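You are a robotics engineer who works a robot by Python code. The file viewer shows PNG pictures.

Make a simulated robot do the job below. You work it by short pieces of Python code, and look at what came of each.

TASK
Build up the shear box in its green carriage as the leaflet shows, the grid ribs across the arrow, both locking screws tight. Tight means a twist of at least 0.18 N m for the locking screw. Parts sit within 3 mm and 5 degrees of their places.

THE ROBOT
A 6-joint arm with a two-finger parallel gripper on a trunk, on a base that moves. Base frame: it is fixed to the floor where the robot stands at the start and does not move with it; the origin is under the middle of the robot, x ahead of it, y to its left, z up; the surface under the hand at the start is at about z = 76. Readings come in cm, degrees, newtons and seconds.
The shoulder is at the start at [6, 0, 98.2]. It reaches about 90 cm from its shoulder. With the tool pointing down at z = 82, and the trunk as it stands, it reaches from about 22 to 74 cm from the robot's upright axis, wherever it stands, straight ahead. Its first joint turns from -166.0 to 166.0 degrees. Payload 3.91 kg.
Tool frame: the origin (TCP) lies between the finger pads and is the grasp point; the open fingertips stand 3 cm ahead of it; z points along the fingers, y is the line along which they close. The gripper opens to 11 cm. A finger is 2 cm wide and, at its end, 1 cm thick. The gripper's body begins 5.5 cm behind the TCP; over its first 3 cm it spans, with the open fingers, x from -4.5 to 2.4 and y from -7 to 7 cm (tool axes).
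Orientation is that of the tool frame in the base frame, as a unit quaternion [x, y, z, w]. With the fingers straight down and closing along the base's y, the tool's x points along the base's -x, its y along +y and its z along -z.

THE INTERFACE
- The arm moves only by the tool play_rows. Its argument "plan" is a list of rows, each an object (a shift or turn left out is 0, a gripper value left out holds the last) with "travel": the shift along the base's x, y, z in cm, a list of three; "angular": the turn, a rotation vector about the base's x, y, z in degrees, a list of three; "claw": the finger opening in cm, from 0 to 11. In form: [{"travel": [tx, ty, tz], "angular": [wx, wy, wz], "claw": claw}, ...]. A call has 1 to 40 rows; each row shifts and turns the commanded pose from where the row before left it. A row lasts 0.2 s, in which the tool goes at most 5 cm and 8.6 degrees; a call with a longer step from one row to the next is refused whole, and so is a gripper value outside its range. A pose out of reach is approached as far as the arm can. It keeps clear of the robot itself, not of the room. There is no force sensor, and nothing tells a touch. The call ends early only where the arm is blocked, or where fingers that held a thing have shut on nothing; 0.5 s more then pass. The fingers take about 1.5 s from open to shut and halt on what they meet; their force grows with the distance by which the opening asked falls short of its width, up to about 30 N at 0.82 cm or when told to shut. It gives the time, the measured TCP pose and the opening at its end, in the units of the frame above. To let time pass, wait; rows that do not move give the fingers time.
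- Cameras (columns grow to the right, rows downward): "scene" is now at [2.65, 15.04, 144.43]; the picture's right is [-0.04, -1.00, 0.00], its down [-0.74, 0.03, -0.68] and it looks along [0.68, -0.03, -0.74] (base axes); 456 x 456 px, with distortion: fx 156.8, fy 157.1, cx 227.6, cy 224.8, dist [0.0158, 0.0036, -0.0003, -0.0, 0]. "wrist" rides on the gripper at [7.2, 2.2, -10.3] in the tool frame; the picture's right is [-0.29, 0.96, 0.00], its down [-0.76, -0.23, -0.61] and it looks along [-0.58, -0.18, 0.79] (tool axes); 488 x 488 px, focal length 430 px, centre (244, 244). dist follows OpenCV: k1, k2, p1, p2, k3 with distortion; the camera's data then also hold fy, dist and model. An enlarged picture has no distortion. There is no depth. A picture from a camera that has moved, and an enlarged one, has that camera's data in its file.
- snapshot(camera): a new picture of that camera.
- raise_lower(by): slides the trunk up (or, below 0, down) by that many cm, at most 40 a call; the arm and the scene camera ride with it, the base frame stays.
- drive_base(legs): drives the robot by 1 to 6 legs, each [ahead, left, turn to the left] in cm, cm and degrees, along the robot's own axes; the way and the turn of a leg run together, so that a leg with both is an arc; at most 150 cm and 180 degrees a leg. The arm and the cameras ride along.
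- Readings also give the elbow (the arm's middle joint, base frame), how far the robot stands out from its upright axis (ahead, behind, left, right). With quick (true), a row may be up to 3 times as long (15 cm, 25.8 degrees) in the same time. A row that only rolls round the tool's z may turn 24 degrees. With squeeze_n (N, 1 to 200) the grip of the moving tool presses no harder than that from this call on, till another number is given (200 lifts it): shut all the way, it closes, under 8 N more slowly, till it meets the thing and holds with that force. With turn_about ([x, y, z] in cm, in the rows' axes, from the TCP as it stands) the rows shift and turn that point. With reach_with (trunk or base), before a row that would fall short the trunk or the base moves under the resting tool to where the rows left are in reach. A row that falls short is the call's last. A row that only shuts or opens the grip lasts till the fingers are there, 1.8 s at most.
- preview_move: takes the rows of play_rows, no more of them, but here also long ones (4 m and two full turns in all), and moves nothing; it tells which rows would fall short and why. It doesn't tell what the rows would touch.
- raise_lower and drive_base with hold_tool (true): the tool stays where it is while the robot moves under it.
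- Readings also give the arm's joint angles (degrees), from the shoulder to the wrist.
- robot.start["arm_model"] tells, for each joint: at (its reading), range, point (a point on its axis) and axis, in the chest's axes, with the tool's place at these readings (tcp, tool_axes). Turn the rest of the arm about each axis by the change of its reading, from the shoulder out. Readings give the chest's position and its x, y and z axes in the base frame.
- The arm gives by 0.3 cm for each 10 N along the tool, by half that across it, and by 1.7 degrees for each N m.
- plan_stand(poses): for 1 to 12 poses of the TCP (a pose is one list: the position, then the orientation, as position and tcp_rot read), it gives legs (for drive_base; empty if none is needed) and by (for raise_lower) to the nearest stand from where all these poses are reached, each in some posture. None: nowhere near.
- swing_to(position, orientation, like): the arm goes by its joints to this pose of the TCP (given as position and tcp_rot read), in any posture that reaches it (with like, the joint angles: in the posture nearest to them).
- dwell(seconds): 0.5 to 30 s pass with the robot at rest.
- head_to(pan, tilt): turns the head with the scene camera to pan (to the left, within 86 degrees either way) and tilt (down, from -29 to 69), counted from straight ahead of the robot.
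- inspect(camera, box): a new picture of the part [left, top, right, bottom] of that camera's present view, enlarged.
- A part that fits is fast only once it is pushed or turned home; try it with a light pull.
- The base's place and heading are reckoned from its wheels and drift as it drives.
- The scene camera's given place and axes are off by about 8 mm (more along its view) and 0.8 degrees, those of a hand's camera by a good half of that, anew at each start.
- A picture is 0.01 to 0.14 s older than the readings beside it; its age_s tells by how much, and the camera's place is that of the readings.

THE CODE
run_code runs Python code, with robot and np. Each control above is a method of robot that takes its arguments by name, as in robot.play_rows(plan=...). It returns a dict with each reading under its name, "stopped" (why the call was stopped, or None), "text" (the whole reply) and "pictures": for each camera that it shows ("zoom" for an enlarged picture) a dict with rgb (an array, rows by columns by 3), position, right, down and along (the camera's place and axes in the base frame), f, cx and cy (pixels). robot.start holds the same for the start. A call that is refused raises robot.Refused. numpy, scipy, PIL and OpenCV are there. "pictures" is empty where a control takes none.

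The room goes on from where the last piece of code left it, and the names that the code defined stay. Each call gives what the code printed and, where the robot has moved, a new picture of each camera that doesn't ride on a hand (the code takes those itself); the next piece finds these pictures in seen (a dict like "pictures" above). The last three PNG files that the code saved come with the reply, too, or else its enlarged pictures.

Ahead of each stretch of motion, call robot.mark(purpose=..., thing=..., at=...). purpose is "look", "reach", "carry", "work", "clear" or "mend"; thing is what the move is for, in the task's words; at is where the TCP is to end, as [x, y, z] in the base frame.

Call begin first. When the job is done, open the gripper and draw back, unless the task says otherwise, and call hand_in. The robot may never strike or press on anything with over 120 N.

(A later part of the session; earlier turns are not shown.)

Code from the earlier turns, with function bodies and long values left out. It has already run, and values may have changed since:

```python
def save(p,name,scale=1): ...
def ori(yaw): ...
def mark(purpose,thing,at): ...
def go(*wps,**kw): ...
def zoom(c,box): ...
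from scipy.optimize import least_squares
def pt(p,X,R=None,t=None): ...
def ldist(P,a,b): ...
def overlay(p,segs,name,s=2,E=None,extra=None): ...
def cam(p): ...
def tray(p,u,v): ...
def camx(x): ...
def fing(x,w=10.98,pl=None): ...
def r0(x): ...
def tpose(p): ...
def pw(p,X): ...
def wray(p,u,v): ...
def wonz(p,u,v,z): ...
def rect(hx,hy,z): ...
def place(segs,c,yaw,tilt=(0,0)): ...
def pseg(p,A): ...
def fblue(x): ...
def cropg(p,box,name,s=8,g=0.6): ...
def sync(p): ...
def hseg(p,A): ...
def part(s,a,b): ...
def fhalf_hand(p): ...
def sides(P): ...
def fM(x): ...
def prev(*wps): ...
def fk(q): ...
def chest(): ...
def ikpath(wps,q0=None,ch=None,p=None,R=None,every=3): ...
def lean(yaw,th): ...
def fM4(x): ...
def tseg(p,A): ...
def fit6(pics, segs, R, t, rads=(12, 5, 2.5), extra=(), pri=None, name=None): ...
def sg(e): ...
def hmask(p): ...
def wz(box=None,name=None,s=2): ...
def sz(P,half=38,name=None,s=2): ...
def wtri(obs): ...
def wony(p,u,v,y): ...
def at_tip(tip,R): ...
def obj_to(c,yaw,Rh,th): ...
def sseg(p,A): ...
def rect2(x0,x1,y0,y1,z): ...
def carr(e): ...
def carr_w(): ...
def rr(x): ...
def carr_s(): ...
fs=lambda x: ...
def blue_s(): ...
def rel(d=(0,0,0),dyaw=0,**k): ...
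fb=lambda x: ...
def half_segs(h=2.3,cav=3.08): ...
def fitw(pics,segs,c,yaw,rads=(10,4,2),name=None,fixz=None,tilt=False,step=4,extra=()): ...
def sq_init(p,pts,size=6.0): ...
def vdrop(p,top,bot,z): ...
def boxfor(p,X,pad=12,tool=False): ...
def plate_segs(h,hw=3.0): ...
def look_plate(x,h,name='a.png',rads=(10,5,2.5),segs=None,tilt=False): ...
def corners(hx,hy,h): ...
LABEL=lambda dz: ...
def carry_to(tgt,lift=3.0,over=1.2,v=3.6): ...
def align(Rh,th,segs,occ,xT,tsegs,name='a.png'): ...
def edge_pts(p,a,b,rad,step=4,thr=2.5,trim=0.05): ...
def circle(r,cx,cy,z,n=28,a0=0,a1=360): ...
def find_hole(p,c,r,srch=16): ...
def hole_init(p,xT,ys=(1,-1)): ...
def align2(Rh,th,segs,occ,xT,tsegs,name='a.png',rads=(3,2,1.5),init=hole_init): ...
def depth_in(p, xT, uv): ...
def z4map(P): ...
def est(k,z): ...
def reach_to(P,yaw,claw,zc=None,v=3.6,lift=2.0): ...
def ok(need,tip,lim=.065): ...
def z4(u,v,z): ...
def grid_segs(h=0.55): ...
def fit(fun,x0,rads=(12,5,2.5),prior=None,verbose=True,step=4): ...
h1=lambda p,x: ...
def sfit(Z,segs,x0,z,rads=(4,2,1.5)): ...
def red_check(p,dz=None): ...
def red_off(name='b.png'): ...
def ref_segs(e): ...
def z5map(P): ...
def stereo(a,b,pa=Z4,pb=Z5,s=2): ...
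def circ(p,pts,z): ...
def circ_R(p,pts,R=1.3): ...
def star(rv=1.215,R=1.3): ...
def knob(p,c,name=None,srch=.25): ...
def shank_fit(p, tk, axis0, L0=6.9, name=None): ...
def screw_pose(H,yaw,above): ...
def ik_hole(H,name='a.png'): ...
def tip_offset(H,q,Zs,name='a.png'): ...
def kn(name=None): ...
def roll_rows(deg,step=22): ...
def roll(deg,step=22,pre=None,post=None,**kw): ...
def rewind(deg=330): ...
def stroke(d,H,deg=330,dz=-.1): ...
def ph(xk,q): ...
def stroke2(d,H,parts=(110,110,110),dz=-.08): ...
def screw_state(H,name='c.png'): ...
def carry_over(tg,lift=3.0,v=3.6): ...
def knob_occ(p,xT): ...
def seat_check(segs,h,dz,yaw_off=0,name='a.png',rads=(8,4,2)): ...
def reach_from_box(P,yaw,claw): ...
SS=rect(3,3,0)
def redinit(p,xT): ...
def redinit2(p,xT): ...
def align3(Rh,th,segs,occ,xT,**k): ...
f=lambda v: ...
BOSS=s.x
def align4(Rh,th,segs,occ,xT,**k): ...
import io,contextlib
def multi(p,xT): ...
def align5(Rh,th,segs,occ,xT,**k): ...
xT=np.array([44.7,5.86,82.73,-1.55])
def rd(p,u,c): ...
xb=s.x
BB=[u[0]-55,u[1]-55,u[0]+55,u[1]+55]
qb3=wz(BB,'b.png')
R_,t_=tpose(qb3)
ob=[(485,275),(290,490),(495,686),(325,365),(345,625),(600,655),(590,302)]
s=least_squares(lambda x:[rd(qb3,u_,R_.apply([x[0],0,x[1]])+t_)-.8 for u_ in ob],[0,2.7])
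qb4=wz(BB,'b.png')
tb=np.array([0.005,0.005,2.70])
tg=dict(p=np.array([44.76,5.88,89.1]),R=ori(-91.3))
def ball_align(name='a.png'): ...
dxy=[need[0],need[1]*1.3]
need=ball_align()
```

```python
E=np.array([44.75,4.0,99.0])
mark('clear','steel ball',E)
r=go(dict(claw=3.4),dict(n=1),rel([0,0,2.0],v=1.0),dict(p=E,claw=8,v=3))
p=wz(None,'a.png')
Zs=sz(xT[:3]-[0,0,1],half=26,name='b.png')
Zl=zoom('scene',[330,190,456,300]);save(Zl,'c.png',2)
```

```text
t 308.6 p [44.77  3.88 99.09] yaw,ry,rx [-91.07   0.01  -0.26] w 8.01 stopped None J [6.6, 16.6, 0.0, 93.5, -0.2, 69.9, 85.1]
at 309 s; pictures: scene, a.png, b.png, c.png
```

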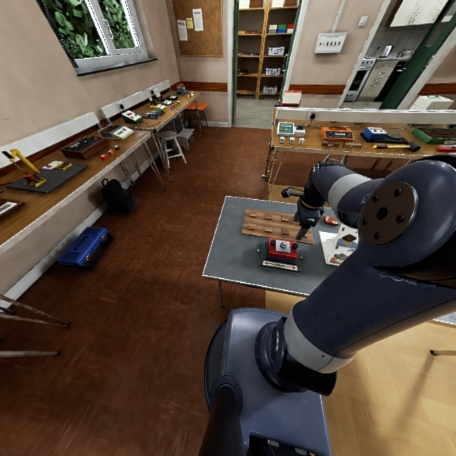

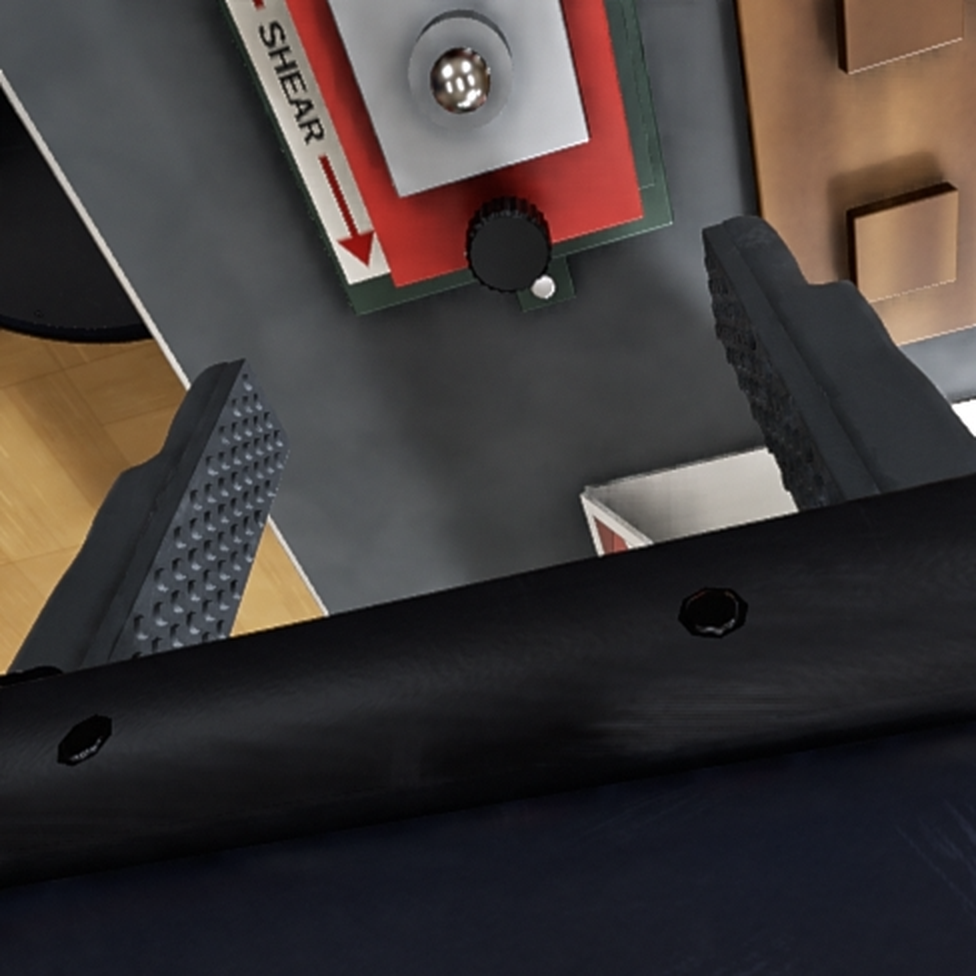

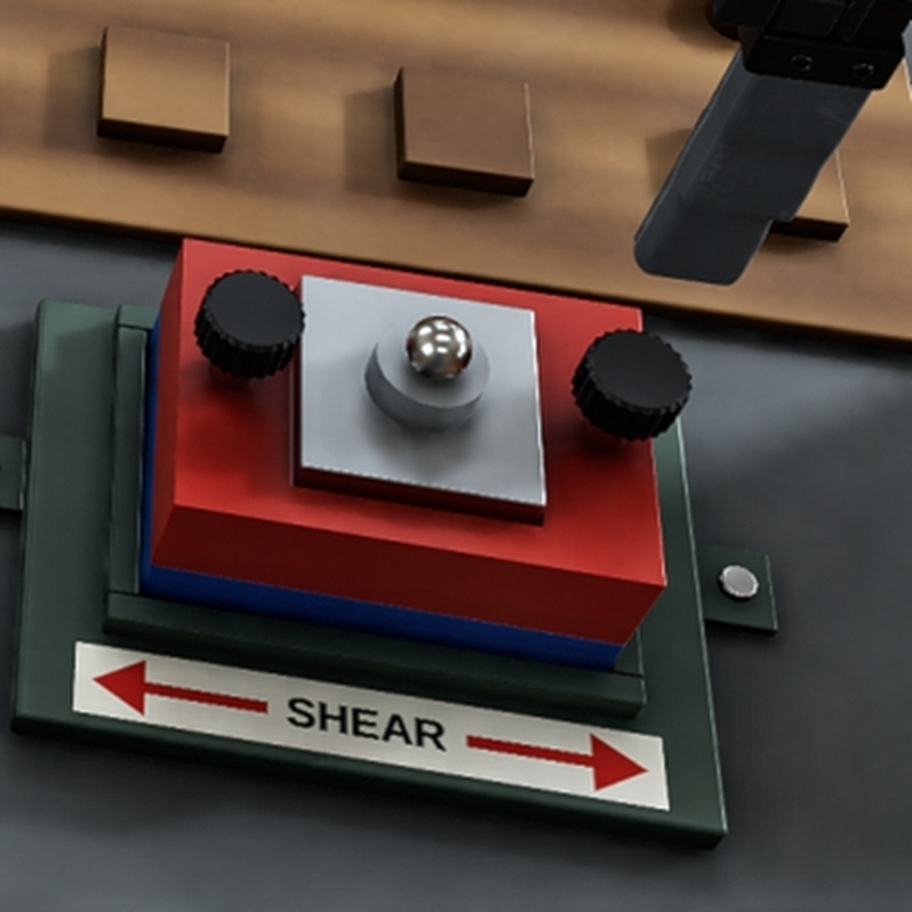

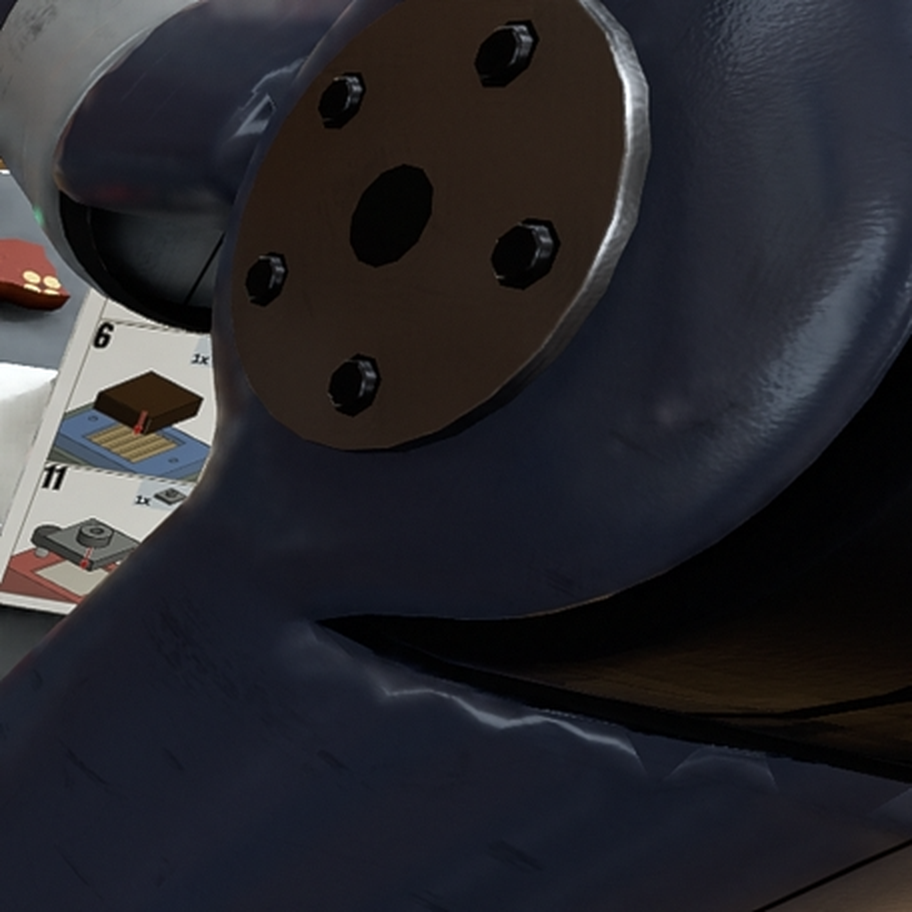

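```python
Kc=np.array([44.62,1.15,85.58]);u=pw(p,Kc);qk=wz([u[0]-41,u[1]-41,u[0]+41,u[1]+41]);xk,tk=knob(qk,Kc,'a.png',srch=.2)
u=pw(p,np.array([44.73,5.86,85.3]));qf=wz([u[0]-45,0,u[0]+45,90],'b.png')
print('ball',wonz(p,461/2,80/2,85.3),'boss',wonz(p,461/2,75/2,84.7))
```

```text
fit n 286 mad 0.19
knob world [44.663  1.03  85.567] phase 2.92 in tool [-2.735 -0.03  13.506] phase in tool 4.01
ball [44.839  5.853 85.3  ] boss [44.822  5.849 84.7  ]
at 309 s; pictures: a.png, b.png
```

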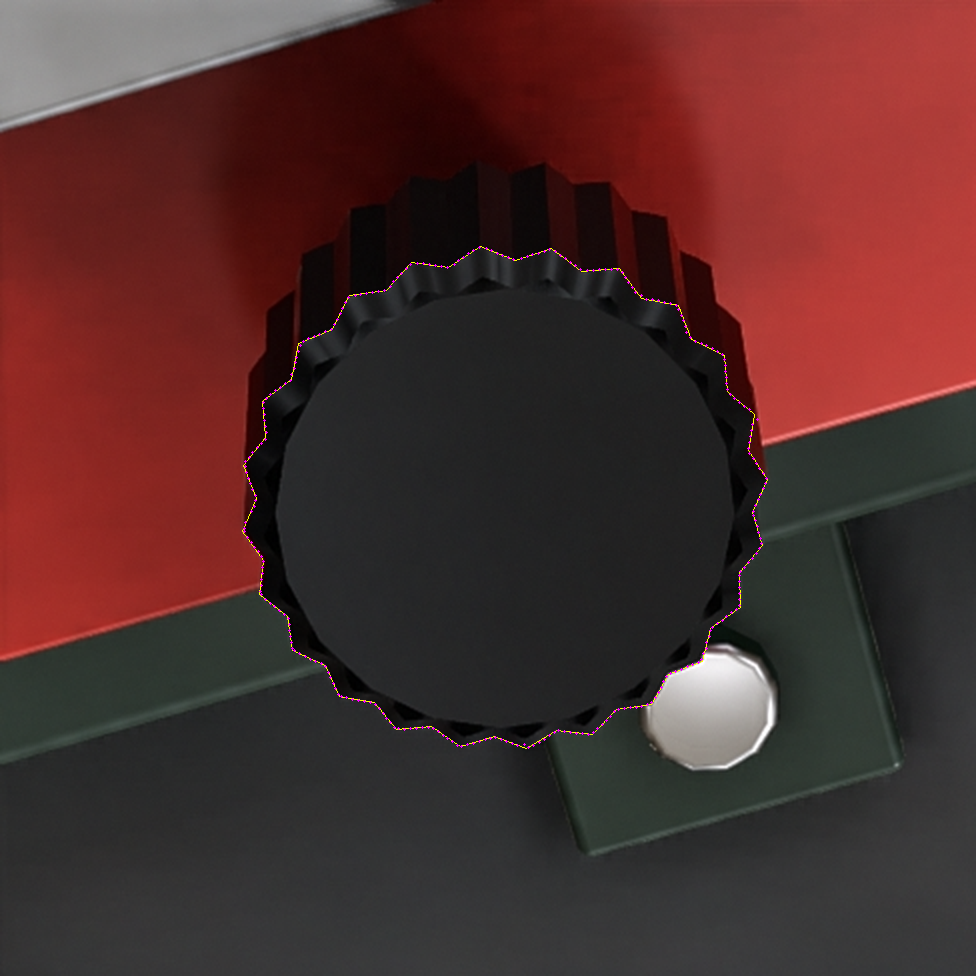

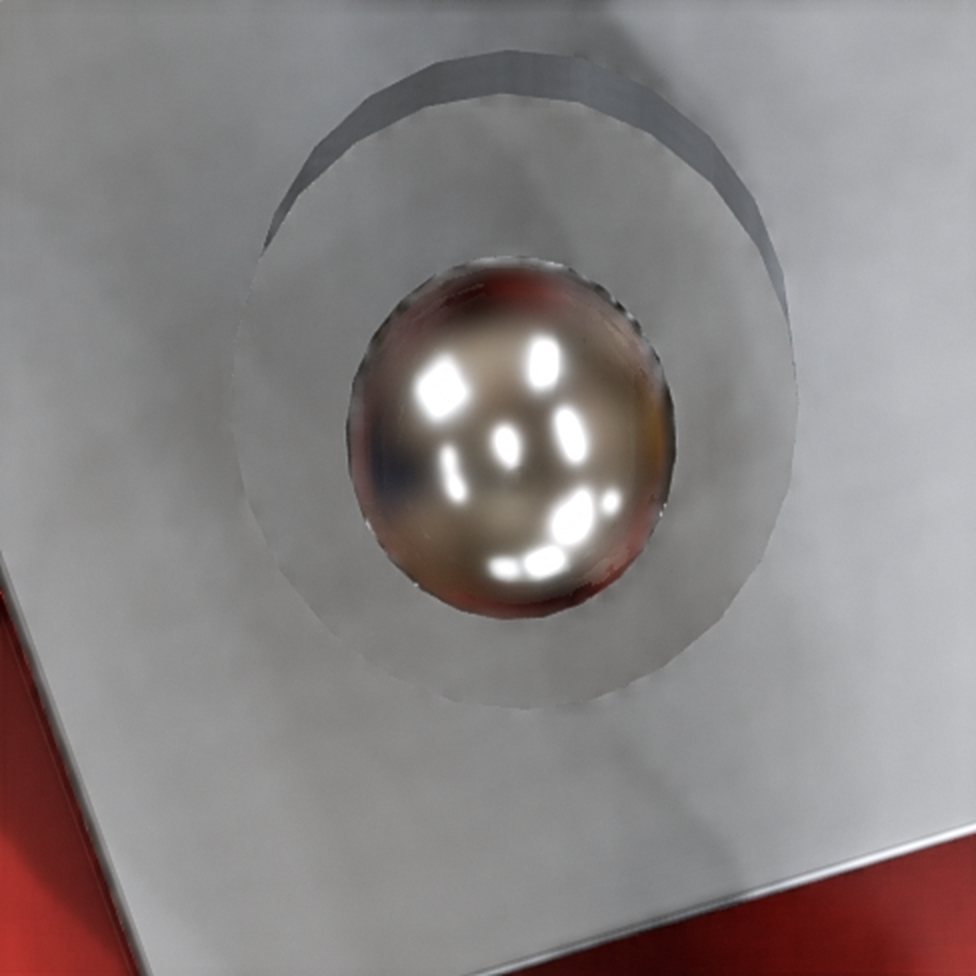

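Request:
hand_in()

```text
Handed in.
```

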